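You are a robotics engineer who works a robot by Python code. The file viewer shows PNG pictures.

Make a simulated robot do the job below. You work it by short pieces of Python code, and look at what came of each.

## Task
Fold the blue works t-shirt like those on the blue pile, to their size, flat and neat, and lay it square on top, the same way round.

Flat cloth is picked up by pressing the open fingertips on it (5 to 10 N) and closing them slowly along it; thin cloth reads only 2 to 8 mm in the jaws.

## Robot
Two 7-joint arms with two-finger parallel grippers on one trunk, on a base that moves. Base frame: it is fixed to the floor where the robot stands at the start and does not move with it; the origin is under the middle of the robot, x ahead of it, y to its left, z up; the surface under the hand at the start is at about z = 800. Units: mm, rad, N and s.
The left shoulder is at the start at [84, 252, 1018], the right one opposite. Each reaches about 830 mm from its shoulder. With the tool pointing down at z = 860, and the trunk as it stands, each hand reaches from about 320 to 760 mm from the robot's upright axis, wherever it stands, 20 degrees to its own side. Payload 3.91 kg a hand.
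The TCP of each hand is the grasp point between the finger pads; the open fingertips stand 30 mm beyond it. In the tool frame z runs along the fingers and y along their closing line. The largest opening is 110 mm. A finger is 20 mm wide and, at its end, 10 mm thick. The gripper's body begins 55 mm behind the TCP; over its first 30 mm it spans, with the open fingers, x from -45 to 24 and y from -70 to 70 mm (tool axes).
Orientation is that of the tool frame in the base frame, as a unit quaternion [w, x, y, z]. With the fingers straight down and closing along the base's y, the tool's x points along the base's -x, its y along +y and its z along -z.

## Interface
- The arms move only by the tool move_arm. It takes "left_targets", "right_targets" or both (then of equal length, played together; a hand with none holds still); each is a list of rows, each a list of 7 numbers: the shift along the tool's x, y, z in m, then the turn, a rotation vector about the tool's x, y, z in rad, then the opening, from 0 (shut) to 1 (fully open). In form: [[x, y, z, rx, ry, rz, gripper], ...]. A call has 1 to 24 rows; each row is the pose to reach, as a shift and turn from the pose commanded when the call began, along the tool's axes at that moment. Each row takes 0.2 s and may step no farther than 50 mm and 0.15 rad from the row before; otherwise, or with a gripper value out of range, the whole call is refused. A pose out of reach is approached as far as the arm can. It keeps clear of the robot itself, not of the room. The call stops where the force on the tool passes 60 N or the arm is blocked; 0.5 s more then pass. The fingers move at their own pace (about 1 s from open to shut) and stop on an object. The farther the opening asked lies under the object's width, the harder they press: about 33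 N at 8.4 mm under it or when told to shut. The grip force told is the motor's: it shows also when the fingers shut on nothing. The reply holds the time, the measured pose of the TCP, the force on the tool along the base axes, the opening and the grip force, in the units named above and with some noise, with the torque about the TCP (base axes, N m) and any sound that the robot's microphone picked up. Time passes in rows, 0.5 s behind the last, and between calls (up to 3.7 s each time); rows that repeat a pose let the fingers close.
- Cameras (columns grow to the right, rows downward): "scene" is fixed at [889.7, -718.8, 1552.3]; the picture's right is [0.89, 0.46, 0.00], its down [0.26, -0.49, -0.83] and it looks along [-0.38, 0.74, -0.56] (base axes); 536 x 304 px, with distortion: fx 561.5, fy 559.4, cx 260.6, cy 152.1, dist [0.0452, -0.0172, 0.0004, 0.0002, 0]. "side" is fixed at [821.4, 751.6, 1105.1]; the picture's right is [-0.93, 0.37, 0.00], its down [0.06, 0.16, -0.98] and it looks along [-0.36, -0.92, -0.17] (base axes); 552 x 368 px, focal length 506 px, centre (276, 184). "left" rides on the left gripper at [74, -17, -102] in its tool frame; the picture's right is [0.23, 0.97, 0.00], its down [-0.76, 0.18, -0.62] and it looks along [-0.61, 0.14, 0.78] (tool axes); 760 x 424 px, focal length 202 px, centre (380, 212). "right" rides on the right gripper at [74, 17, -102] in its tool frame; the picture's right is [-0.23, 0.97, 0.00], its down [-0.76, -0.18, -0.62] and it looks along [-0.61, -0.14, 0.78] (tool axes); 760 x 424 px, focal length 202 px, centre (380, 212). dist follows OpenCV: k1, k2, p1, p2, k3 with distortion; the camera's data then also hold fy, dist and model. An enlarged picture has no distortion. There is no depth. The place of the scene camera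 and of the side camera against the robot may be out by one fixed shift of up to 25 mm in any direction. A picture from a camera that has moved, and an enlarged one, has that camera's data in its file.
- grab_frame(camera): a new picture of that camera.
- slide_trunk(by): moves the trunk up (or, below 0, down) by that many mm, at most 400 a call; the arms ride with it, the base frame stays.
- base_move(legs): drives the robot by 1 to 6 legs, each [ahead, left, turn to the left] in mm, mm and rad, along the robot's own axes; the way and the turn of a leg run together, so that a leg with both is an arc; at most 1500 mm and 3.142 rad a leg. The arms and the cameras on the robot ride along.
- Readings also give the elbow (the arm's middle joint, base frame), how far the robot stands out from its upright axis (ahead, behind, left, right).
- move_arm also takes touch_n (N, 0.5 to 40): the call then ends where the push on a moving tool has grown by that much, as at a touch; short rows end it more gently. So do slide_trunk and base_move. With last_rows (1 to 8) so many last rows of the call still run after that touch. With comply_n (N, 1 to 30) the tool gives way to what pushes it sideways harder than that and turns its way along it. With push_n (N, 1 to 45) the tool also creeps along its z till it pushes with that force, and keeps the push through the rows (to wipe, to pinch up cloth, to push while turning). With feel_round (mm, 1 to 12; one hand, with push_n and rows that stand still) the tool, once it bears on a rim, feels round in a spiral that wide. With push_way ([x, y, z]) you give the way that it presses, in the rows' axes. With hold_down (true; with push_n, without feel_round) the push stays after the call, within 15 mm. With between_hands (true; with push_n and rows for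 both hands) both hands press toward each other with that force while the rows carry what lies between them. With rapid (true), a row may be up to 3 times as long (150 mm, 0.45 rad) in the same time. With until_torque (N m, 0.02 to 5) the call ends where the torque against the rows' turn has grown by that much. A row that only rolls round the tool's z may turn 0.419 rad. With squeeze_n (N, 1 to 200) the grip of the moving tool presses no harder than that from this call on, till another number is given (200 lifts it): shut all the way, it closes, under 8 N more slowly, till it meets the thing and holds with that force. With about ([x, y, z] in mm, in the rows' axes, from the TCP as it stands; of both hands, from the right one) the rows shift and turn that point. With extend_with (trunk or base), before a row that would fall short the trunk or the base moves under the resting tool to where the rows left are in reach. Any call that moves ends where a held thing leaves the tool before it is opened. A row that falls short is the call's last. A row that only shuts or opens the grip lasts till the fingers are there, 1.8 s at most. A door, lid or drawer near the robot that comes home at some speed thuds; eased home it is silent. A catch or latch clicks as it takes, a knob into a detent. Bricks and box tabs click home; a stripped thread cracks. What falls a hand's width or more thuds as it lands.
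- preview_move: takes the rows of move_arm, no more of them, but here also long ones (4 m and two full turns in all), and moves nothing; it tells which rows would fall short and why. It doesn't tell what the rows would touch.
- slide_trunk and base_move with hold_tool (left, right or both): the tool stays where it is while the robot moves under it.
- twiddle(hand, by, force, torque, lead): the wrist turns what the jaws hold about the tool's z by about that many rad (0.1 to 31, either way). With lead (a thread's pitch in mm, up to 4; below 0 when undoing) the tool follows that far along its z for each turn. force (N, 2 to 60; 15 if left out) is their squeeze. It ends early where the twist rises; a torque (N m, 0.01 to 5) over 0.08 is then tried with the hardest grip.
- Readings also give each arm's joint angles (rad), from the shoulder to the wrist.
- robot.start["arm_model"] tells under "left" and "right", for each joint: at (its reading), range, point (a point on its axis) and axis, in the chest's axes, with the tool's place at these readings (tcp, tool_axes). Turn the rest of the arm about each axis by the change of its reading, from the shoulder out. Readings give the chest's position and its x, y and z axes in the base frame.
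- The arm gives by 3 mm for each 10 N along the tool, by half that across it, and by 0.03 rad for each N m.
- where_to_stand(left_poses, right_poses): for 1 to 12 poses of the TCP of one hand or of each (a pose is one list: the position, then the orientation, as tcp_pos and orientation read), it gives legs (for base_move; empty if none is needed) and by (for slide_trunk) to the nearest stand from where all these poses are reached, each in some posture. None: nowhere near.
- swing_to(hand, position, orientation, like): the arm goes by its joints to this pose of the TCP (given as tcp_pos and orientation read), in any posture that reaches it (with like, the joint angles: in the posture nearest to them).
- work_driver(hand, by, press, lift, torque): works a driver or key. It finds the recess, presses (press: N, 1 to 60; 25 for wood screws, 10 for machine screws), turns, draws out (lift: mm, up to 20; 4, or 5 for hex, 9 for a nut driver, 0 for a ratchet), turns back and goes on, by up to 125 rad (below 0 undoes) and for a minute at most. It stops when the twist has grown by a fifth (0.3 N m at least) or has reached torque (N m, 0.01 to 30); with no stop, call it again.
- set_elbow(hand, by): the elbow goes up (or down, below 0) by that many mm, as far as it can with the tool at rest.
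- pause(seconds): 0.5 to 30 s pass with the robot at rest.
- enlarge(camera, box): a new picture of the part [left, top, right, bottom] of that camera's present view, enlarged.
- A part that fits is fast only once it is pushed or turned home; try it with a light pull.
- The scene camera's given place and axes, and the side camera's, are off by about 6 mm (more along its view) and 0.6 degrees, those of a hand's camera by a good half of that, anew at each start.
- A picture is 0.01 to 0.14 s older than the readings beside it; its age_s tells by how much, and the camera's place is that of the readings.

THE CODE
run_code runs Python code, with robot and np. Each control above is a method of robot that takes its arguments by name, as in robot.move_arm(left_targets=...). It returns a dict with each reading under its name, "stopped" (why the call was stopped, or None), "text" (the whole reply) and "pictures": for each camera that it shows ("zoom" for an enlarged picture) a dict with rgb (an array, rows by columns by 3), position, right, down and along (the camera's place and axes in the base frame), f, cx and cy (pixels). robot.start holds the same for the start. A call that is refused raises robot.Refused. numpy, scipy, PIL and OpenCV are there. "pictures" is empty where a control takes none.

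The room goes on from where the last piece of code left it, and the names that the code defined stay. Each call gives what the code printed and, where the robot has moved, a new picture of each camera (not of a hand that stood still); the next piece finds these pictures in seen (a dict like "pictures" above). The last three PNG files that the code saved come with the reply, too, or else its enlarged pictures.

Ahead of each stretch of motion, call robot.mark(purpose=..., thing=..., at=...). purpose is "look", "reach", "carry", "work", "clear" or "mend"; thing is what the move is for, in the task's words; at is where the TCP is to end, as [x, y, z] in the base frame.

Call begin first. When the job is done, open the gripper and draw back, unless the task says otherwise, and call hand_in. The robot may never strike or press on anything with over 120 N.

Request:
begin()

```text
The code runs in /workdir/runs/start0.
clock: 0.0
left_tcp_pos: [519.1, 327.0, 1077.8]
left_orientation: [-0.002, -0.002, 1.0, -0.004]
left_ft_force: [0.0, 0.0, 0.0]
left_moment: [0.0, 0.0, 0.0]
left_width: 110.0
left_grip_force: 0.1
left_joint angles: [2.833, 0.862, -1.773, 1.508, 1.99, -1.892, 0.677]
left_elbow: [277.9, 485.0, 1159.1]
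right_tcp_pos: [342.2, -131.5, 1085.7]
right_orientation: [0.001, -0.002, 1.0, 0.0]
right_ft_force: [0.0, 0.0, 0.0]
right_moment: [0.0, 0.0, 0.0]
right_width: 110.0
right_grip_force: 0.0
right_joint angles: [2.747, 0.627, -1.319, 2.051, -0.869, 1.829, -1.566]
right_elbow: [321.9, -424.0, 1177.9]
trunk travel left (down, up): [-278.0, 237.0]
robot x, y, heading: [2.0, -1.4, 0.001]
stands out: [570.0, 320.0, 560.0, 490.0]
chest position: [68.2, 0.1, 1029.1]
chest axes: [[0.8214, 0.0, -0.5704], [0.0, 1.0, 0.0], [0.5704, 0.0, 0.8214]]
at 0 s; pictures: scene, right, left, side
```

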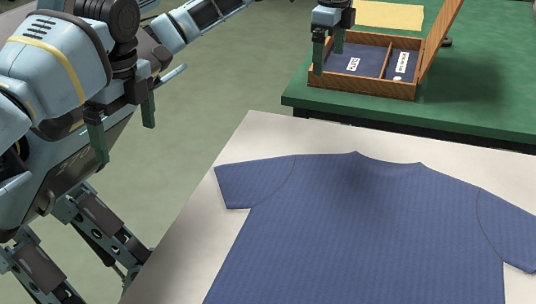

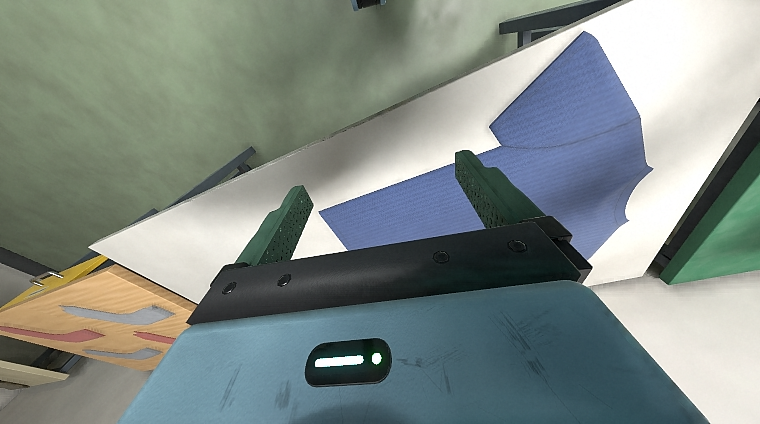

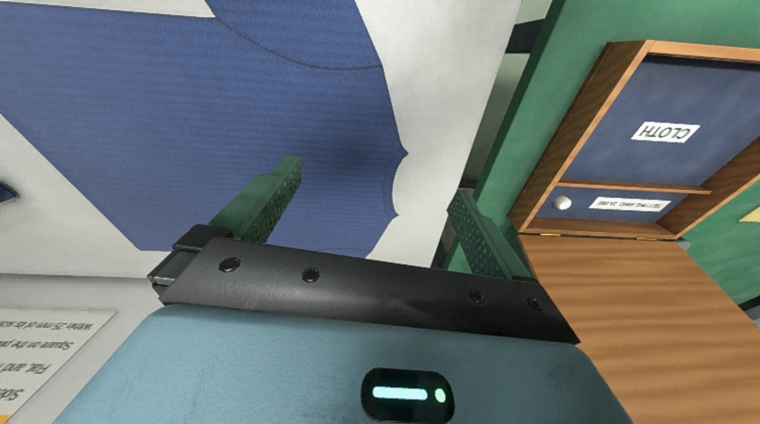

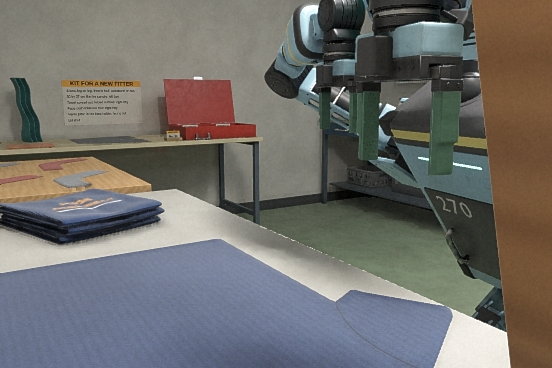

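```python
print(robot.start.keys())
for k,v in robot.start['pictures'].items():
    print(k,{a:(b if a!='rgb' else b.shape) for a,b in v.items()})
print(robot.start['arm_model'])
from PIL import Image
r=robot.enlarge(camera='side',box=[0,170,184,270]); Image.fromarray(r['pictures']['zoom']['rgb']).save('a.png')
print(r['text'])
r=robot.enlarge(camera='side',box=[50,70,150,135]); Image.fromarray(r['pictures']['zoom']['rgb']).save('b.png')
r=robot.enlarge(camera='left',box=[0,280,160,424]); Image.fromarray(r['pictures']['zoom']['rgb']).rotate(180).save('c.png')
```

```text
dict_keys(['stopped', 'text', 'clock', 'left_tcp_pos', 'left_orientation', 'left_ft_force', 'left_moment', 'left_width', 'left_grip_force', 'left_joint angles', 'left_elbow', 'right_tcp_pos', 'right_orientation', 'right_ft_force', 'right_moment', 'right_width', 'right_grip_force', 'right_joint angles', 'right_elbow', 'trunk travel left (down, up)', 'robot x, y, heading', 'stands out', 'chest position', 'chest axes', 'pictures', 'arm_model'])
scene {'position': array([ 889.7, -718.8, 1552.3]), 'right': array([0.8869, 0.462 , 0.    ]), 'down': array([ 0.2569, -0.4931, -0.8312]), 'along': array([-0.384 ,  0.7372, -0.556 ]), 'f': 561.5, 'cx': 260.6, 'cy': 152.1, 'fy': 559.4, 'dist': array([ 0.0452, -0.0172,  0.0004,  0.0002,  0.    ]), 'model': 'radial', 'age_s': 0.045, 'rgb': (304, 536, 3)}
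right {'position': array([ 268.1, -114.5, 1187.5]), 'right': array([ 2.248e-01,  9.744e-01, -4.000e-04]), 'down': array([ 0.7601, -0.1752,  0.6258]), 'along': array([ 0.6098, -0.141 , -0.7799]), 'f': 202.4, 'cx': 380.0, 'cy': 212.0, 'age_s': 0.024, 'rgb': (424, 760, 3)}
left {'position': array([ 446.3,  310.8, 1180.1]), 'right': array([-0.2323,  0.9726, -0.0093]), 'down': array([0.7613, 0.1877, 0.6206]), 'along': array([ 0.6054,  0.137 , -0.784 ]), 'f': 202.4, 'cx': 380.0, 'cy': 212.0, 'age_s': 0.021, 'rgb': (424, 760, 3)}
side {'position': array([ 821.4,  751.6, 1105.1]), 'right': array([-0.9294,  0.369 ,  0.    ]), 'down': array([ 0.0642,  0.1616, -0.9848]), 'along': array([-0.3634, -0.9153, -0.1738]), 'f': 505.5, 'cx': 276.0, 'cy': 184.0, 'age_s': 0.109, 'rgb': (368, 552, 3)}
{'left': {'at': [2.83337, 0.86167, -1.77308, 1.50709, 1.98933, -1.89194, 0.67806], 'range': [[-1.15192, 2.96706], [-0.40143, 2.56563], [-2.56563, 2.56563], [0.03491, 2.51327], [-2.86234, 2.86234], [-2.00713, 2.00713], [-3.00197, 3.00197]], 'point': [[20.0, 182.0, 0.0], [20.0, 252.0, 0.0], [39.7, 327.8, 61.9], [98.3, 485.4, 225.9], [145.5, 451.6, 310.6], [235.1, 328.7, 453.9], [266.3, 328.2, 408.6]], 'axis': [[0.0, -1.0, 0.0], [-0.9529, 0.0, 0.3034], [-0.1976, -0.759, -0.6204], [0.8872, 0.1308, -0.4425], [-0.4287, 0.5883, -0.6856], [-0.5165, -0.7823, -0.3483], [-0.568, 0.0086, 0.823]], 'slides': [False, False, False, False, False, False, False], 'tcp': [343.0, 327.0, 297.5], 'tool_axes': [[-0.823, -0.0056, -0.568], [0.0003, 0.9999, -0.0103], [0.568, -0.0086, -0.823]]}, 'right': {'at': [2.74732, 0.6271, -1.31999, 2.05041, -0.86882, 1.82945, -1.56504], 'range': [[-1.15192, 2.96706], [-0.40143, 2.56563], [-2.56563, 2.56563], [0.03491, 2.51327], [-2.86234, 2.86234], [-2.00713, 2.00713], [-3.00197, 3.00197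]], 'point': [[20.0, -182.0, 0.0], [20.0, -252.0, 0.0], [51.1, -310.6, 74.6], [123.2, -423.8, 267.4], [116.3, -333.5, 316.0], [84.3, -131.6, 358.9], [115.7, -131.6, 313.8]], 'axis': [[0.0, -1.0, 0.0], [0.9232, 0.0, -0.3842], [0.3111, -0.5868, 0.7476], [-0.9503, -0.201, 0.2377], [-0.1531, 0.9667, 0.2052], [-0.8206, -0.0087, -0.5715], [0.5715, 0.0001, -0.8206]], 'slides': [False, False, False, False, False, False, False], 'tcp': [192.9, -131.6, 203.0], 'tool_axes': [[-0.8206, -0.0029, -0.5715], [-0.0024, 1.0, -0.0016], [0.5715, 0.0001, -0.8206]]}}
3.00 times; it has an f, cx and cy of its own
at 0 s; pictures: a.png, b.png, c.png
```

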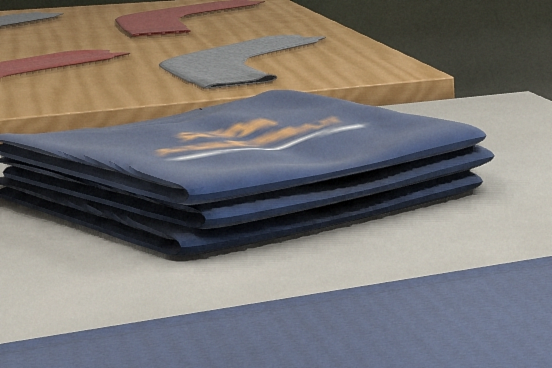

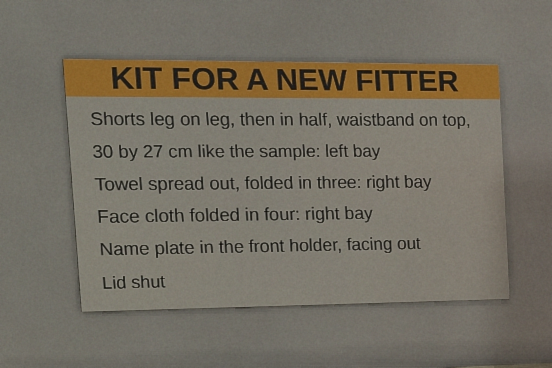

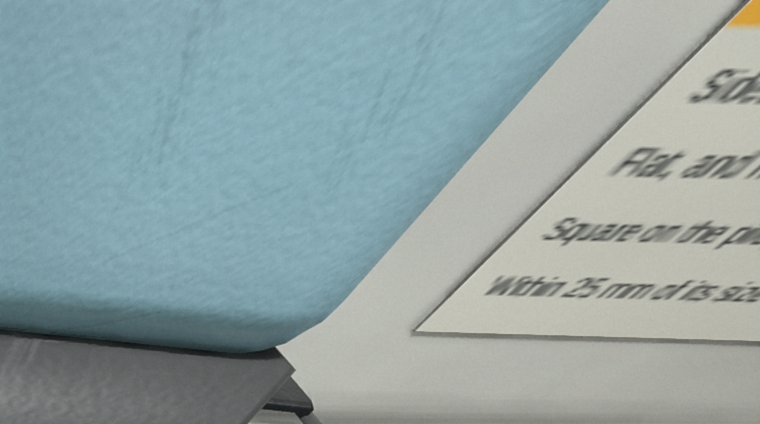

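```python
import cv2
from PIL import Image, ImageDraw
from scipy.spatial.transform import Rotation as Rot
def proj(c,P):
    P=np.asarray(P,float); d=P-c['position']
    x=d@c['right']; y=d@c['down']; z=d@c['along']
    z=np.where(z>1,z,np.nan)
    x=x/z;y=y/z
    if c.get('dist') is not None:
        k1,k2,p1,p2,k3=c['dist']; r2=x*x+y*y
        s=1+k1*r2+k2*r2**2+k3*r2**3
        s=np.where(r2<1.5,s,np.nan)
        x,y=x*s+2*p1*x*y+p2*(r2+2*x*x), y*s+p1*(r2+2*y*y)+2*p2*x*y
    return np.stack([c['cx']+c['f']*x,c['cy']+c.get('fy',c['f'])*y],-1)
def ray(c,u,v):
    x=(u-c['cx'])/c['f'];y=(v-c['cy'])/c.get('fy',c['f'])
    if c.get('dist') is not None:
        x,y=cv2.undistortPoints(np.array([[[x,y]]],float),np.eye(3),np.array(c['dist'],float))[0,0]
    d=c['along']+x*c['right']+y*c['down']
    return d/np.linalg.norm(d)
def bp(c,u,v,z=800):
    d=ray(c,u,v); return c['position']+d*(z-c['position'][2])/d[2]
def tri(obs):
    A=np.zeros((3,3));b=np.zeros(3)
    for c,u,v in obs:
        d=ray(c,u,v);M=np.eye(3)-np.outer(d,d);A+=M;b+=M@c['position']
    p=np.linalg.solve(A,b)
    return p,[np.round(proj(c,p)-[u,v],1) for c,u,v in obs]
def ortho(c,xr=(250,1250),yr=(-950,450),z=800,s=0.7,grid=100):
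    # picture: up=+x, left=+y
    W=int((yr[1]-yr[0])*s);H=int((xr[1]-xr[0])*s)
    Y=yr[1]-(np.arange(W)+.5)/s;X=xr[1]-(np.arange(H)+.5)/s
    XX,YY=np.meshgrid(X,Y,indexing='ij')
    uv=proj(c,np.stack([XX,YY,np.full_like(XX,z)],-1))
    uv=np.nan_to_num(uv,nan=-1e4).astype(np.float32)-0.5
    im=Image.fromarray(cv2.remap(c['rgb'],uv[...,0],uv[...,1],cv2.INTER_CUBIC))
    if grid:
        d=ImageDraw.Draw(im,'RGBA')
        for x in range(int(np.ceil(xr[0]/grid))*grid,xr[1],grid):
            d.line([(0,(xr[1]-x)*s),(W,(xr[1]-x)*s)],fill=(255,255,0,70));d.text((2,(xr[1]-x)*s),str(x),fill=(255,0,0))
        for y in range(int(np.ceil(yr[0]/grid))*grid,yr[1],grid):
            d.line([((yr[1]-y)*s,0),((yr[1]-y)*s,H)],fill=(255,255,0,70));d.text(((yr[1]-y)*s+2,2),str(y),fill=(255,0,0))
    return im
S0=robot.start['pictures']
ims=[ortho(S0[k]) for k in ['scene','side','left','right']]
for n,(a,b) in zip('ab',[(0,1),(2,3)]):
    o=Image.new('RGB',(ims[0].width,ims[0].height*2));o.paste(ims[a],(0,0));o.paste(ims[b],(0,ims[0].height));o.save(n+'.png')
```

```text
at 0 s; pictures: a.png, b.png
```

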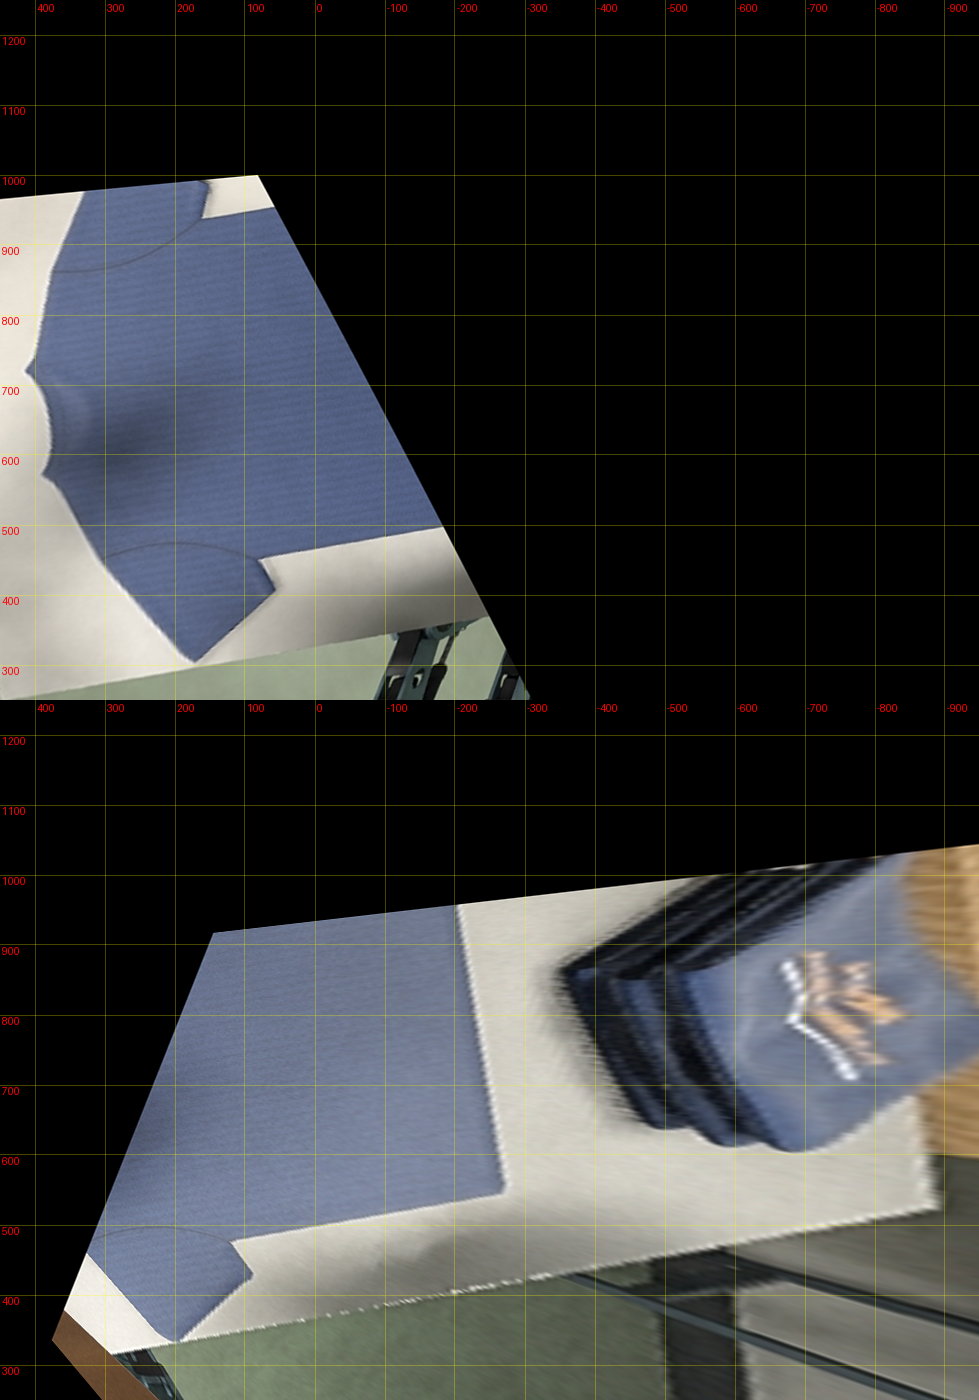

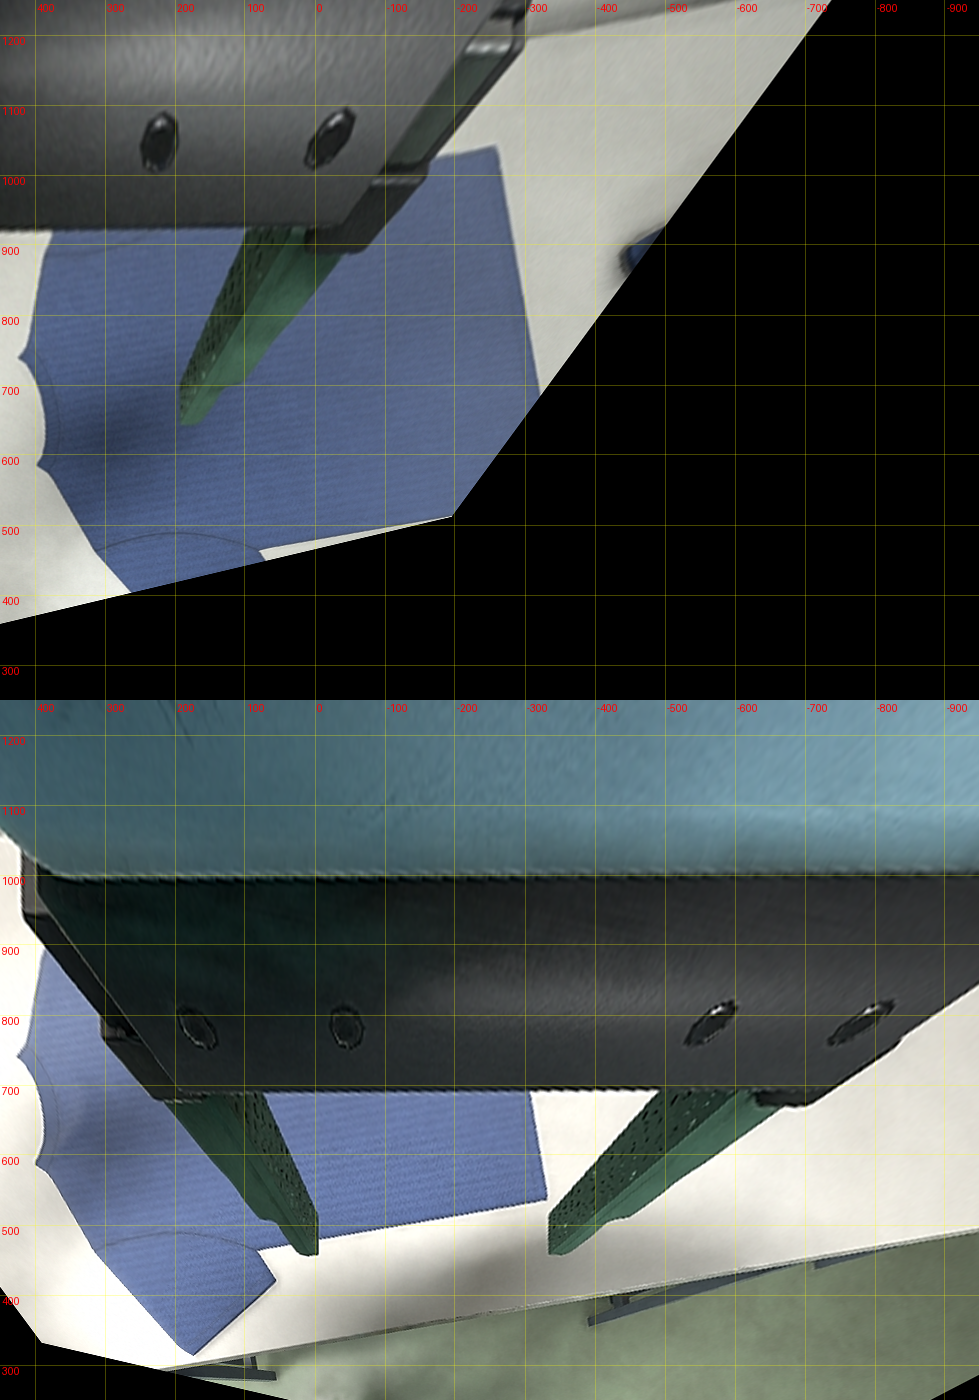

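```python
def zoom(cam,box,name=None,rot=0):
    r=robot.enlarge(camera=cam,box=box);c=r['pictures']['zoom']
    if name: Image.fromarray(c['rgb']).rotate(rot).save(name)
    return c
Z1=zoom('side',[0,180,92,250],'a.png')
Z2=zoom('side',[80,180,172,250],'b.png')
Z3=zoom('side',[30,185,122,225],'c.png')
print(Z1['rgb'].shape,Z1['f'],Z1['cx'],Z1['cy'])
```

```text
(368, 552, 3) 2657.7 1451.0 21.0
at 0 s; pictures: a.png, b.png, c.png
```

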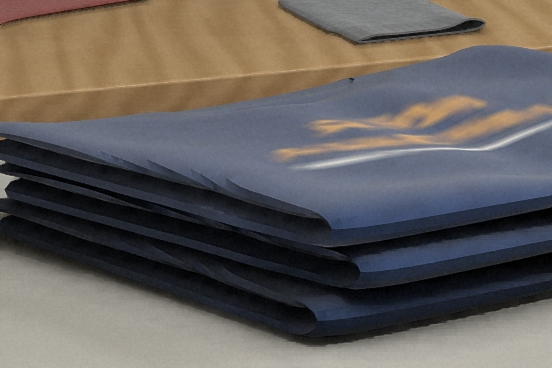

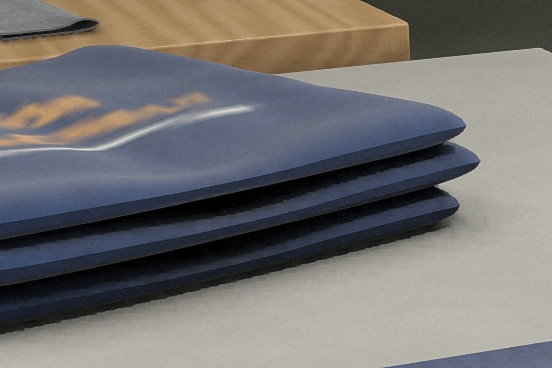

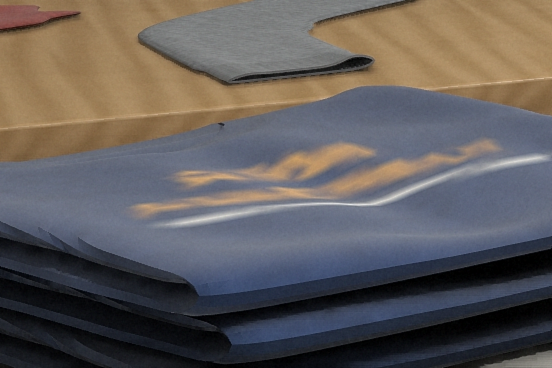

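```python
def draw(c,pts,name,sc=2,lines=None):
    im=Image.fromarray(c['rgb']).resize((c['rgb'].shape[1]*sc,c['rgb'].shape[0]*sc),Image.BICUBIC);d=ImageDraw.Draw(im)
    for lab,P in pts:
        q=proj(c,P)*sc
        if np.isfinite(q).all():
            d.ellipse([q[0]-2,q[1]-2,q[0]+2,q[1]+2],fill=(255,0,0));d.text((q[0]+3,q[1]),lab,fill=(255,255,0))
    for L in (lines or []):
        q=proj(c,np.array(L))*sc
        d.line([tuple(p) for p in q if np.isfinite(p).all()],fill=(0,255,0))
    im.save(name)
pts=[(f'{x},{z}',[x,0,z]) for x in range(-300,400,100) for z in range(300,1200,100)]
draw(S0['side'],pts,'a.png');draw(S0['scene'],pts,'b.png')
TH=np.radians(9.5)
def T(u,v,z): return np.array([u*np.cos(TH)-v*np.sin(TH),u*np.sin(TH)+v*np.cos(TH),z])
def toT(p): return np.array([p[0]*np.cos(TH)+p[1]*np.sin(TH),-p[0]*np.sin(TH)+p[1]*np.cos(TH),p[2]])
Rdown=Rot.from_quat([0,1,0,0])
def ori(yaw=0,tilt=0,roll=0):
    # yaw rel. table frame; tilt>0: fingers point away from robot
    return Rot.from_euler('z',TH+np.radians(yaw))*Rot.from_euler('y',-np.radians(tilt))*Rot.from_euler('x',np.radians(roll))*Rdown
def q(R):
    x=R.as_quat();return [x[3],x[0],x[1],x[2]]
def pose(u,v,z,**k): return list(T(u,v,z))+q(ori(**k))
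for tilt in (0,20,35):
  for ul in (950,1085):
    r=robot.where_to_stand(left_poses=[pose(ul,110,830,tilt=tilt)],right_poses=[pose(960,-400,830,tilt=tilt)])
    print(tilt,ul,r['text'])
```

```text
0 950 legs: None
by: None
0 1085 legs: None
by: None
20 950 legs: [[300.0, -75.0, 0.0], [0.0, 0.0, 0.262]]
by: 100.0
20 1085 legs: None
by: None
35 950 legs: [[300.0, -75.0, 0.0], [0.0, 0.0, 0.262]]
by: 100.0
35 1085 legs: None
by: None
at 0 s; pictures: scene, side, a.png, b.png
```

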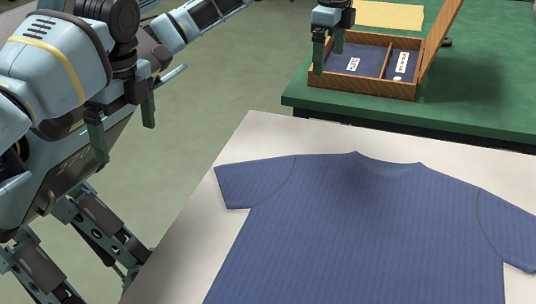

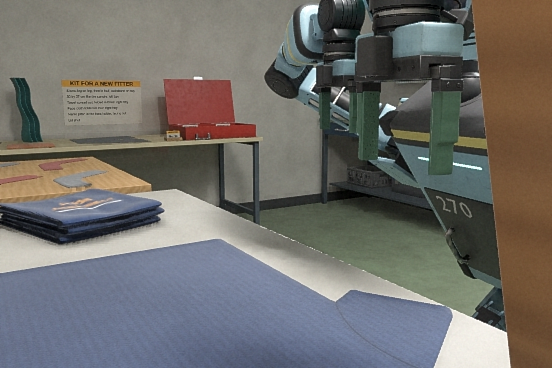

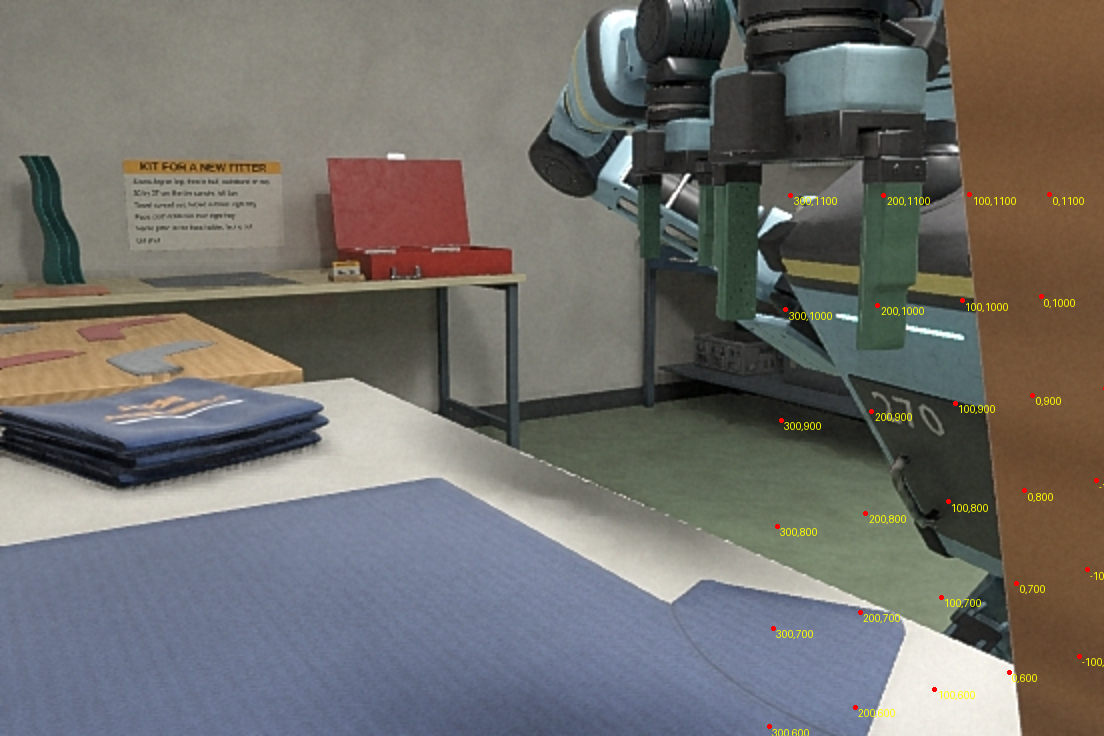

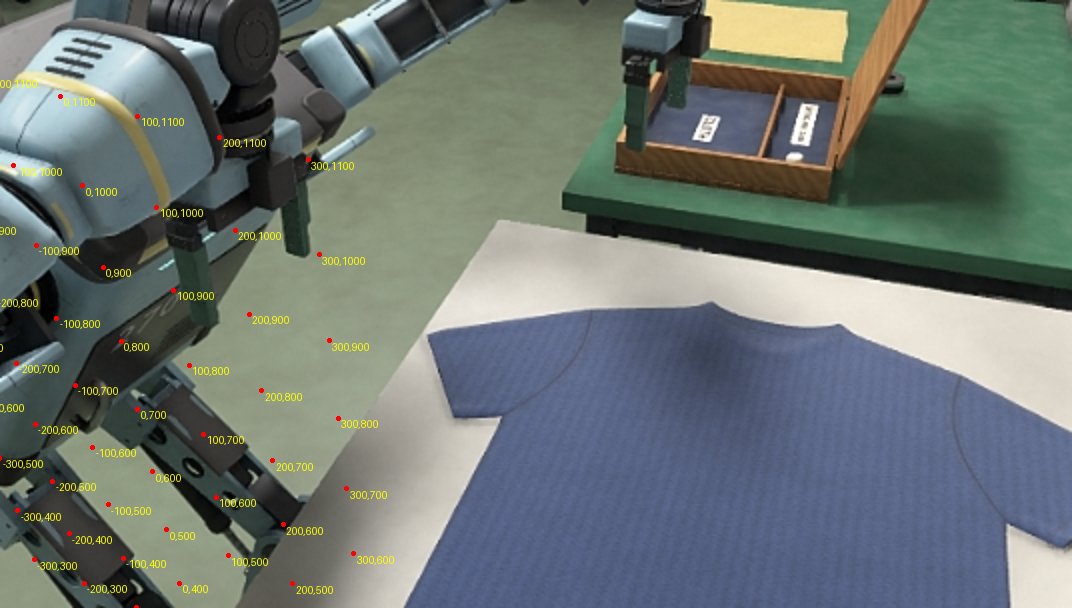

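```python
Za=zoom('side',[368,90,552,368],'a.png')
Zb=zoom('scene',[0,60,200,304],'b.png')
Zc=zoom('right',[200,0,560,200],'c.png')
for z in (Za,Zb,Zc): print({k:v for k,v in z.items() if k!='rgb'},z['rgb'].shape)
```

```text
{'position': array([ 821.4,  751.6, 1105.1]), 'right': array([-0.9294,  0.369 ,  0.    ]), 'down': array([ 0.0642,  0.1616, -0.9848]), 'along': array([-0.3634, -0.9153, -0.1738]), 'f': 669.2, 'cx': 186.6, 'cy': 124.4, 'age_s': 0.109} (368, 552, 3)
{'position': array([ 889.7, -718.8, 1552.3]), 'right': array([0.8869, 0.462 , 0.    ]), 'down': array([ 0.2569, -0.4931, -0.8312]), 'along': array([-0.384 ,  0.7372, -0.556 ]), 'f': 704.4, 'cx': 343.4, 'cy': 115.7, 'age_s': 0.045} (306, 536, 3)
{'position': array([ 268.1, -114.5, 1187.5]), 'right': array([ 2.248e-01,  9.744e-01, -4.000e-04]), 'down': array([ 0.7601, -0.1752,  0.6258]), 'along': array([ 0.6098, -0.141 , -0.7799]), 'f': 427.4, 'cx': 380.0, 'cy': 447.6, 'age_s': 0.024} (424, 760, 3)
at 0 s; pictures: a.png, b.png, c.png
```

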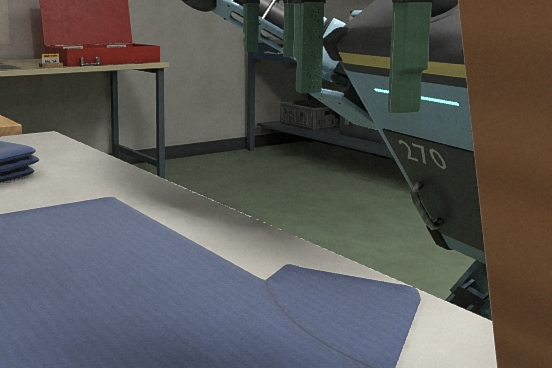

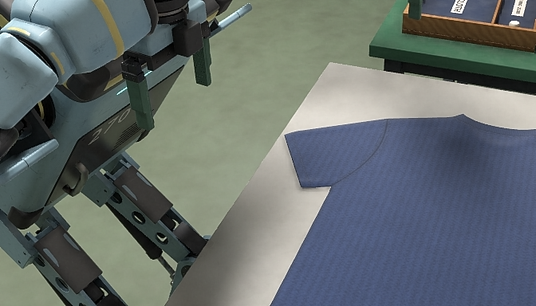

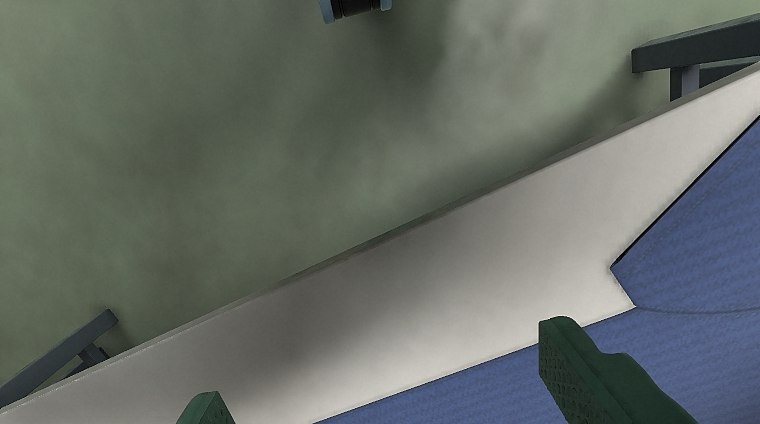

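```python
from scipy.optimize import least_squares
F={'A':dict(right=(319,211),side=(219,239)),'B':dict(right=(501.5,146),scene=(251,208.5),side=(335.5,301.5),left=(216,16)),
'C':dict(right=(489,127),scene=(227,209),side=(351,290)),'D':dict(right=(585,31),scene=(214,167),side=(454,309)),
'E':dict(right=(653,168),scene=(356,151),left=(408,153)),'F':dict(right=(628,221),scene=(420,162),left=(398,216)),'G':dict(right=(640,118),scene=(295,155),left=(384,66))}
for k,o in F.items():
    print(k,{c:np.round(bp(S0[c],*p)[:2]) for c,p in o.items()})
    if 'left' in o: print('   tri',tri([(S0[c],*o[c]) for c in('left','right')]))
tips=[([519.3,387,1047.8],dict(side=(441,174),scene=(338.5,53))),([519,267,1047.8],dict(side=(368,159.5),scene=(317.5,75))),([342.2,-191.5,1055.7],dict(side=(324.5,129),scene=(102,163))),([342.2,-71.5,1055.7],dict(side=(355,132.5),scene=(149,127)))]
def adj(c,p):
    c=dict(c);R=Rot.from_rotvec(p[3:6])
    c['position']=c['position']+p[:3]
    for k in('right','down','along'): c[k]=R.apply(c[k])
    return c
CAL={}
for cam in('side','scene'):
    P=[];U=[]
    for k,o in F.items():
        if cam in o: P.append(bp(S0['right'],*o['right'],z=802));U.append(o[cam])
    for p,o in tips: P.append(p);U.append(o[cam])
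    P=np.array(P);U=np.array(U)
    f=lambda p:np.r_[((proj(adj(S0[cam],p),P)-U)/1.5).ravel(),p[:3]/15,p[3:]/0.01]
    s=least_squares(f,np.zeros(6));CAL[cam]=s.x;print(cam,s.x.round(3),(proj(adj(S0[cam],s.x),P)-U).round(1).tolist())
A=lambda c,n:adj(c,CAL[n])
for a,b in [((419,186),(82,168)),((440,222),(62,190)),((422,156),(108,136)),((418,96),(140,92))]:
    print(tri([(A(Za,'side'),*a),(A(Zb,'scene'),*b)]))
```

```text
A {'right': array([ 535., -329.]), 'side': array([ 548., -268.])}
B {'right': array([464.,  83.]), 'scene': array([451.,  80.]), 'side': array([475., 120.]), 'left': array([462.,  81.])}
   tri (array([462.23438007,  81.89933482, 801.95696291]), [array([-0.1,  0.4]), array([ 0.1, -0.3])])
C {'right': array([421.,  55.]), 'scene': array([407.,  56.]), 'side': array([430.,  88.])}
D {'right': array([314., 175.]), 'scene': array([303., 174.]), 'side': array([328., 207.])}
E {'right': array([584., 398.]), 'scene': array([572., 389.]), 'left': array([585., 396.])}
   tri (array([583.64523078, 395.93694767, 801.30580672]), [array([ 0.1, -0.2]), array([-0.1,  0.2])])
F {'right': array([741., 424.]), 'scene': array([720., 414.]), 'left': array([741., 423.])}
   tri (array([740.36871018, 422.32028668, 801.01427828]), [array([ 0. , -0.1]), array([-0. ,  0.1])])
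G {'right': array([465., 317.]), 'scene': array([449., 306.]), 'left': array([462., 317.])}
   tri (array([463.66213595, 316.59643418, 800.67279829]), [array([-0.6,  1. ]), array([ 0.9, -1. ])])
side [-4.257e+00 -4.160e+00  9.657e+00 -1.300e-02 -8.000e-03  5.000e-03] [[2.3, 1.4], [-1.1, 0.1], [-1.4, 1.6], [-2.2, -0.4], [0.5, -0.1], [1.6, 0.1], [0.5, -1.2], [-0.5, -1.6]]
scene [ 4.0770e+00 -6.4810e+00  1.6954e+01 -4.0000e-03 -9.0000e-03 -6.0000e-03] [[0.3, 0.4], [0.5, 1.3], [-0.6, 0.4], [-1.2, -0.5], [1.5, 0.2], [2.1, -0.8], [-0.9, 0.8], [-0.7, 0.1], [0.1, -1.2], [-0.8, -0.4]]
(array([ 85.16369211, -98.85927952, 832.12889151]), [array([-0.2,  0.2]), array([-0.1, -0.3])])
(array([  29.09157976, -106.21528917,  764.37496943]), [array([ 0.9, -1.1]), array([0.6, 1.2])])
(array([118.28861964, -60.37274197, 889.19057949]), [array([-1.8,  2.3]), array([-1. , -2.5])])
(array([169.03153804, -23.57866373, 980.59147677]), [array([-5.8,  8.3]), array([-2.9, -8.6])])
at 0 s; pictures: none, as the robot has not moved
```

```python
ST=robot.start
def getR(s,h):
    w,x,y,z=s[h+'_orientation'];return Rot.from_quat([x,y,z,w])
CMD={h:(np.array(ST[h+'_tcp_pos'],float),getR(ST,h)) for h in('left','right')}
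def row(h,p,R,g):
    p0,R0=CMD[h]
    return list(R0.inv().apply(np.array(p)-p0)/1000)+list((R0.inv()*R).as_rotvec())+[g]
for tilt in (0,25,40):
  for x in (700,750,800,850,900):
    r=robot.preview_move(left_targets=[row('left',[x,252,830],ori(yaw=-9.5,tilt=tilt),0.5)])
    print(tilt,x,r['text'].replace('\n',' | '))
```

```text
0 700 every row is in reach
0 750 left hand would fall short: row 1 (row 1: the arm is stretched; short by 36.0 mm and 0.0 rad; no clear posture reaches the last pose from here; it does with the base 100.0 mm ahead and 0.0 to the left; it does with the tool turned by [0.0, -0.524, 0.0] rad about the base axes; with extend_with the robot looks for a place from which the rows are in reach)
0 800 left hand would fall short: row 1 (row 1: the arm is stretched; short by 105.0 mm and 0.0 rad; no clear posture reaches the last pose from here; it does with the base 200.0 mm ahead and 0.0 to the left; with extend_with the robot looks for a place from which the rows are in reach)
0 850 left hand would fall short: row 1 (row 1: the arm is stretched; short by 167.0 mm and 0.0 rad; no clear posture reaches the last pose from here; it does with the base 200.0 mm ahead and 0.0 to the left; with extend_with the robot looks for a place from which the rows are in reach)
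0 900 left hand would fall short: row 1 (row 1: the arm is stretched; short by 225.0 mm and 0.0 rad; no clear posture reaches the last pose from here; it does with the base 300.0 mm ahead and 0.0 to the left; with extend_with the robot looks for a place from which the rows are in reach)
25 700 every row is in reach
25 750 every row is in reach
25 800 every row is in reach
25 850 left hand would fall short: row 1 (row 1: the arm is stretched; short by 71.0 mm and 0.07 rad; no clear posture reaches the last pose from here; it does with the base 100.0 mm ahead and 0.0 to the left; with extend_with the robot looks for a place from which the rows are in reach)
25 900 left hand would fall short: row 1 (row 1: the arm is stretched; short by 147.0 mm and 0.14 rad; no clear posture reaches the last pose from here; it does with the base 200.0 mm ahead and 0.0 to the left; with extend_with the robot looks for a place from which the rows are in reach)
40 700 every row is in reach
40 750 every row is in reach
40 800 every row is in reach
40 850 left hand would fall short: row 1 (row 1: the arm is stretched; short by 4.0 mm and 0.0 rad; the last pose is in reach with the trunk moved by -50.0 mm; with extend_with the robot looks for a place from which the rows are in reach)
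40 900 left hand would fall short: row 1 (row 1: the arm is stretched; short by 86.0 mm and 0.122 rad; no clear posture reaches the last pose from here; it does with the base 100.0 mm ahead and 0.0 to the left; with extend_with the robot looks for a place from which the rows are in reach)
at 0 s; pictures: scene, side
```

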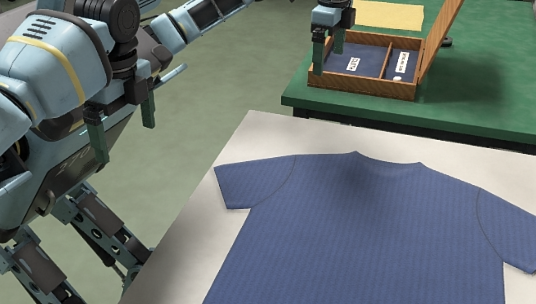

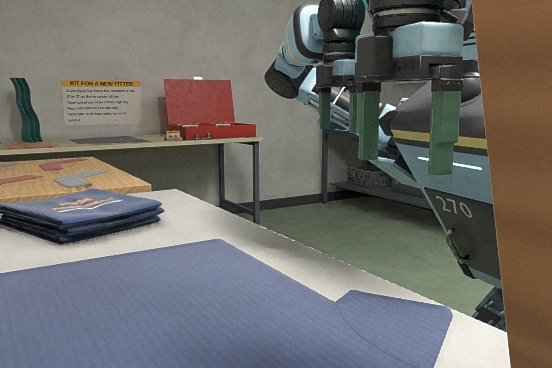

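```python
sd=A(S0['side'],'side')
print('bottom',[toT(bp(sd,*p,z=803)).round() for p in [(60,243),(161,222)]])
print('top',[toT(bp(sd,*p,z=848)).round() for p in [(62,226),(162,206),(92,190),(-3,206)]])
print('table corner',toT(bp(sd,177,189)).round(), toT(bp(S0['right'],89,247)).round())
for p in [(88,317),(0,309),(5,424),(-100,300)]:
    d=ray(S0['left'],*p);c=toT(S0['left']['position']);d=toT(d)
    print(p,[(c+d*(U-c[0])/d[0]).round() for U in(1200,1300,1400)])
print([toT(bp(S0['left'],*p)).round() for p in [(5,273),(140,279)]])
for k,o in F.items(): print(k,toT(bp(S0['right'],*o['right'],z=801)).round())
print(toT(bp(S0['left'],138,249,z=801)).round(),toT(bp(S0['left'],20,196,z=820)).round())
print('edge',[toT(bp(S0['right'],*p)).round() for p in [(200,192),(400,105),(560,29)]])
```

```text
bottom [array([ 786., -588.,  803.]), array([ 532., -655.,  803.])]
top [array([ 783., -559.,  848.]), array([ 531., -642.,  848.]), array([ 635., -995.,  848.]), array([ 895., -887.,  848.])]
table corner [  318. -1125.   800.] [  334. -1092.   800.]
(88, 317) [array([1200., -633.,  897.]), array([1300., -755.,  857.]), array([1400., -877.,  818.])]
(0, 309) [array([1200., -908.,  884.]), array([ 1300., -1070.,   842.]), array([ 1400., -1231.,   801.])]
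(5, 424) [array([1200., -559., 1127.]), array([1300., -671., 1120.]), array([1400., -783., 1112.])]
(-100, 300) [array([ 1200., -1222.,   869.]), array([ 1300., -1428.,   826.]), array([ 1400., -1633.,   782.])]
[array([1136., -944.,  800.]), array([1134., -523.,  800.])]
A [ 472. -412.  801.]
B [470.   5. 801.]
C [424. -15. 801.]
D [338. 121. 801.]
E [641. 295. 801.]
F [800. 294. 801.]
G [511. 235. 801.]
[ 977. -426.  801.] [ 791. -536.  820.]
edge [array([ 322., -632.,  800.]), array([ 327., -154.,  800.]), array([322.,  88., 800.])]
at 0 s; pictures: none, as the robot has not moved
```

```python
from scipy.spatial.transform import Slerp
HS=('left','right')
G={'left':1.0,'right':1.0}
def sync(s,hands=HS):
    for h in hands: CMD[h]=(np.array(s[h+'_tcp_pos'],float),getR(s,h))
def show(s):
    for h in HS:
        if h+'_tcp_pos' not in s: continue
        p=np.array(s[h+'_tcp_pos']);R=getR(s,h)
        print(h,'uvz',toT(p).round(1),'err',(p-CMD[h][0]).round(1),round((CMD[h][1].inv()*R).magnitude(),3),'F',s[h+'_ft_force'],'w',s[h+'_width'],'g',s[h+'_grip_force'],'elb',toT(np.array(s[h+'_elbow'])).round())
    print('stopped',s['stopped'],'t',s['clock'],'base',s.get('robot x, y, heading'),'chest',s.get('chest position'))
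def seg(p0,R0,g0,p1,R1,g1,n,ease=False):
    sl=Slerp([0,1],Rot.concatenate([R0,R1]));o=[]
    for i in range(1,n+1):
        t=i/n
        if ease: t=0.5*t+0.5*(0.5-0.5*np.cos(np.pi*t))
        o.append((p0+(p1-p0)*t,sl(t),g0+(g1-g0)*t))
    return o
def path(way,step=40,rstep=0.12):
    # way: {hand:[(p,R,g),...]} equal length lists -> dense synchronous rows
    cur={h:(CMD[h][0],CMD[h][1],G[h]) for h in way};out={h:[] for h in way}
    for k in range(len(next(iter(way.values())))):
        n=1
        for h in way:
            p,R,g=way[h][k]
            n=max(n,int(np.ceil(np.linalg.norm(p-cur[h][0])/step)),int(np.ceil((cur[h][1].inv()*R).magnitude()/rstep)))
        for h in way:
            out[h]+=seg(*cur[h],*way[h][k],n);cur[h]=way[h][k]
    return out
def prev(P):
    n=len(next(iter(P.values())));idx=np.unique(np.linspace(0,n-1,min(n,24)).round().astype(int))
    r=robot.preview_move(**{h+'_targets':[row(h,*P[h][i]) for i in idx] for h in P});print(n,r['text'])
def run(P,**kw):
    global LAST
    n=len(next(iter(P.values())))
    for i in range(0,n,24):
        r=robot.move_arm(**{h+'_targets':[row(h,*w) for w in P[h][i:i+24]] for h in P},**kw)
        for h in P:
            w=P[h][i:i+24][-1];CMD[h]=(np.array(w[0],float),w[1]);G[h]=w[2]
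        LAST=r
        if r['stopped'] or 'short' in r['text']:
            print(r['text']);break
    show(r);return r
BASE=np.array(ST['robot x, y, heading'],float)
def drive(legs,**kw):
    global BASE,LAST
    r=robot.base_move(legs=legs,**kw);b=np.array(r['robot x, y, heading'],float)
    Rz=Rot.from_euler('z',b[2]-BASE[2])
    for h in HS:
        if kw.get('hold_tool') in (h,'both'): continue
        p,R=CMD[h];CMD[h]=(Rz.apply(p-[BASE[0],BASE[1],0])+[b[0],b[1],0],Rz*R)
    BASE=b;LAST=r;show(r);return r
def leg_to(u,v,yaw=0):
    # arc leg that ends at (u,v) with heading TH+yaw
    d=T(u,v,0)[:2]-BASE[:2];dh=TH+np.radians(yaw)-BASE[2]
    a=BASE[2]+dh/2;k=1 if abs(dh)<1e-6 else (dh/2)/np.sin(dh/2)
    return [float(k*(d[0]*np.cos(a)+d[1]*np.sin(a))),float(k*(-d[0]*np.sin(a)+d[1]*np.cos(a))),float(dh)]
HC={}
for h in HS:
    c=S0[h];p,R=CMD[h]
    HC[h]=dict(position=R.inv().apply(c['position']-p),**{k:R.inv().apply(c[k]) for k in('right','down','along')})
def camat(h,p,R):
    c=dict(S0[h]);c['position']=p+R.apply(HC[h]['position'])
    for k in('right','down','along'): c[k]=R.apply(HC[h][k])
    return c
pile=[T(783,-559,848),T(531,-642,848),T(635,-995,848),T(895,-887,848),T(783,-559,848)]
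sign=[T(1200,-633,897),T(1200,-1050,897),T(1200,-1050,1150),T(1200,-633,1150),T(1200,-633,897)]
for n,(p,R) in zip('ab',[(T(520,-600,1120),ori(yaw=-10,tilt=35)),(T(560,-560,1120),ori(yaw=-60,tilt=20))]):
    draw(camat('right',p,R),[],n+'.png',sc=1,lines=[pile,sign])
print(leg_to(20,-150))
```

```text
[30.436637772108842, -146.448754175534, 0.16480627893946131]
at 0 s; pictures: a.png, b.png
```

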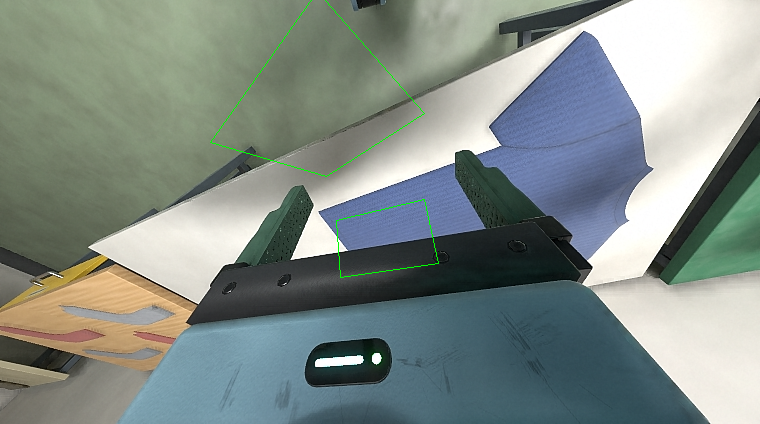

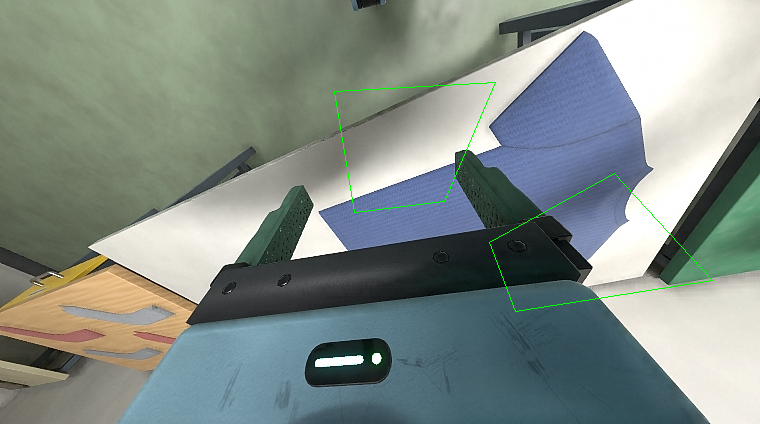

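```python
robot.mark(purpose='reach',thing='blue works t-shirt',at=list(T(540,177,1078)))
r=drive([leg_to(20,-150)])
print(toT(np.array([*BASE[:2],0])),np.degrees(BASE[2]))
pR,RR=T(480,-560,1095),ori(yaw=-12,tilt=41)
draw(camat('right',pR,RR),[],'a.png',sc=1,lines=[pile,sign])
P=path({'right':[(pR,RR,1.0)],'left':[(T(420,110,980),ori(),1.0)]})
prev(P)
```

```text
left uvz [ 537.5  182.1 1078. ] err [ 0.  -4.5  0.2] 0.006 F [0.3, 0.1, 0.1] w 110.0 g 0.1 elb [ 295.  340. 1159.]
right uvz [ 361.2 -277.  1085.7] err [ 2.1 -5.2  0. ] 0.003 F [0.0, 0.0, 0.0] w 110.0 g 0.0 elb [ 342. -569. 1178.]
stopped None t 2.2 base [43.1, -135.2, 0.164] chest [109.6, -129.5, 1029.2]
[  20.19447311 -140.45936514    0.        ] 9.396507840145501
8 every row is in reach
at 2 s; pictures: scene, right, left, side, a.png
```

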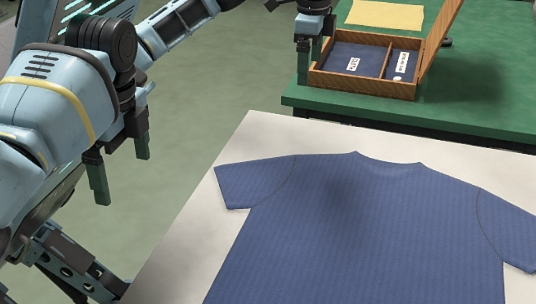

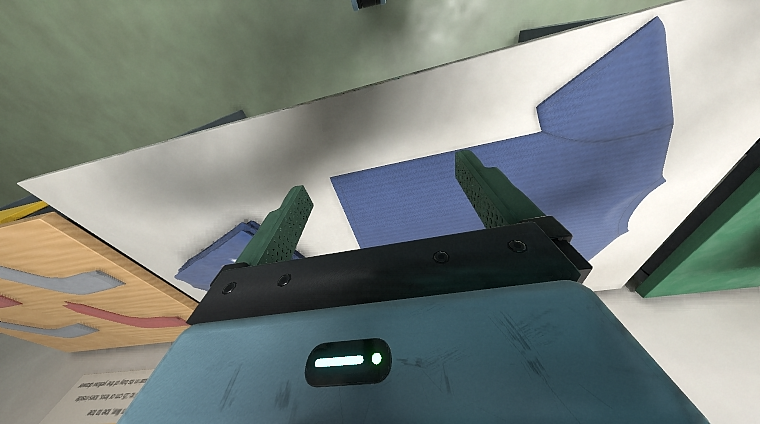

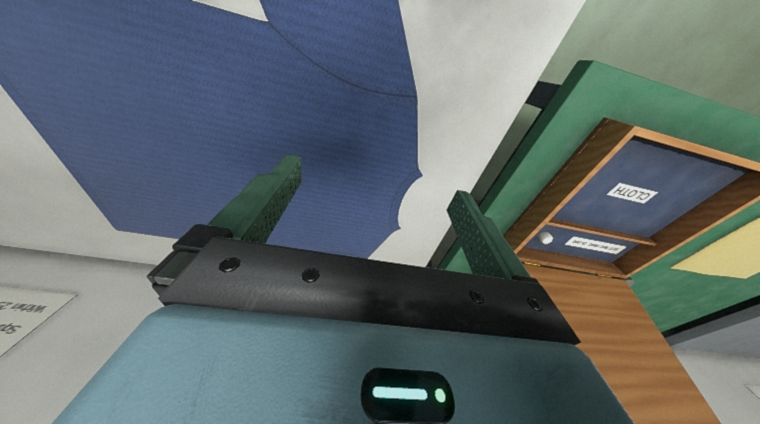

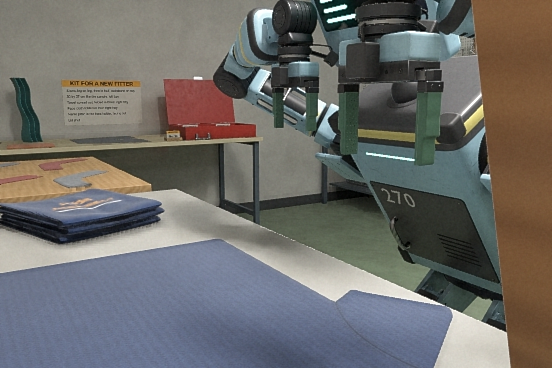

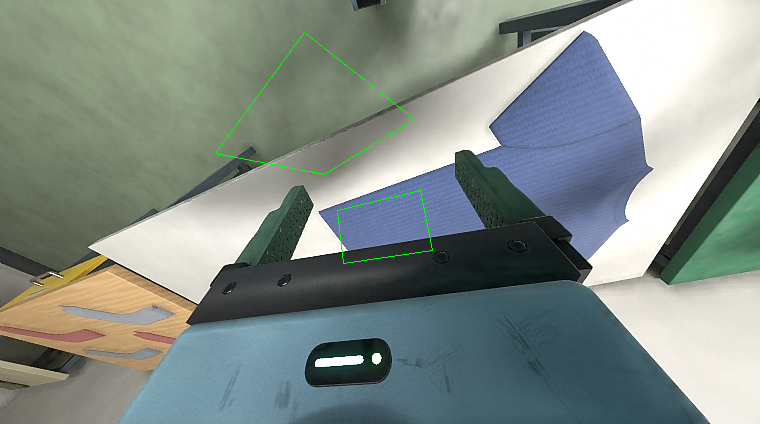

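```python
S1=dict(seen)
Zs1=zoom('right',[30,355,170,424],'a.png',180)
Zs2=zoom('left',[0,270,127,370],'b.png',180)
Zp1=zoom('right',[165,205,325,300],'c.png',180)
for p in [(88,374),(152,368)]:
    d=toT(ray(S1['right'],*p));c=toT(S1['right']['position']);print(p,[(c+d*(U-c[0])/d[0]).round() for U in(1200,1300)])
print(tri([(S0['left'],88,317),(S1['left'],78,294)]))
```

```text
(88, 374) [array([ 1200., -1975.,   904.]), array([ 1300., -2163.,   873.])]
(152, 368) [array([ 1200., -1585.,   900.]), array([ 1300., -1730.,   869.])]
(array([ 869.92071524,  -63.22377115, 1030.4344257 ]), [array([ 2.9, -5. ]), array([-3.6,  5.2])])
at 2 s; pictures: a.png, b.png, c.png
```

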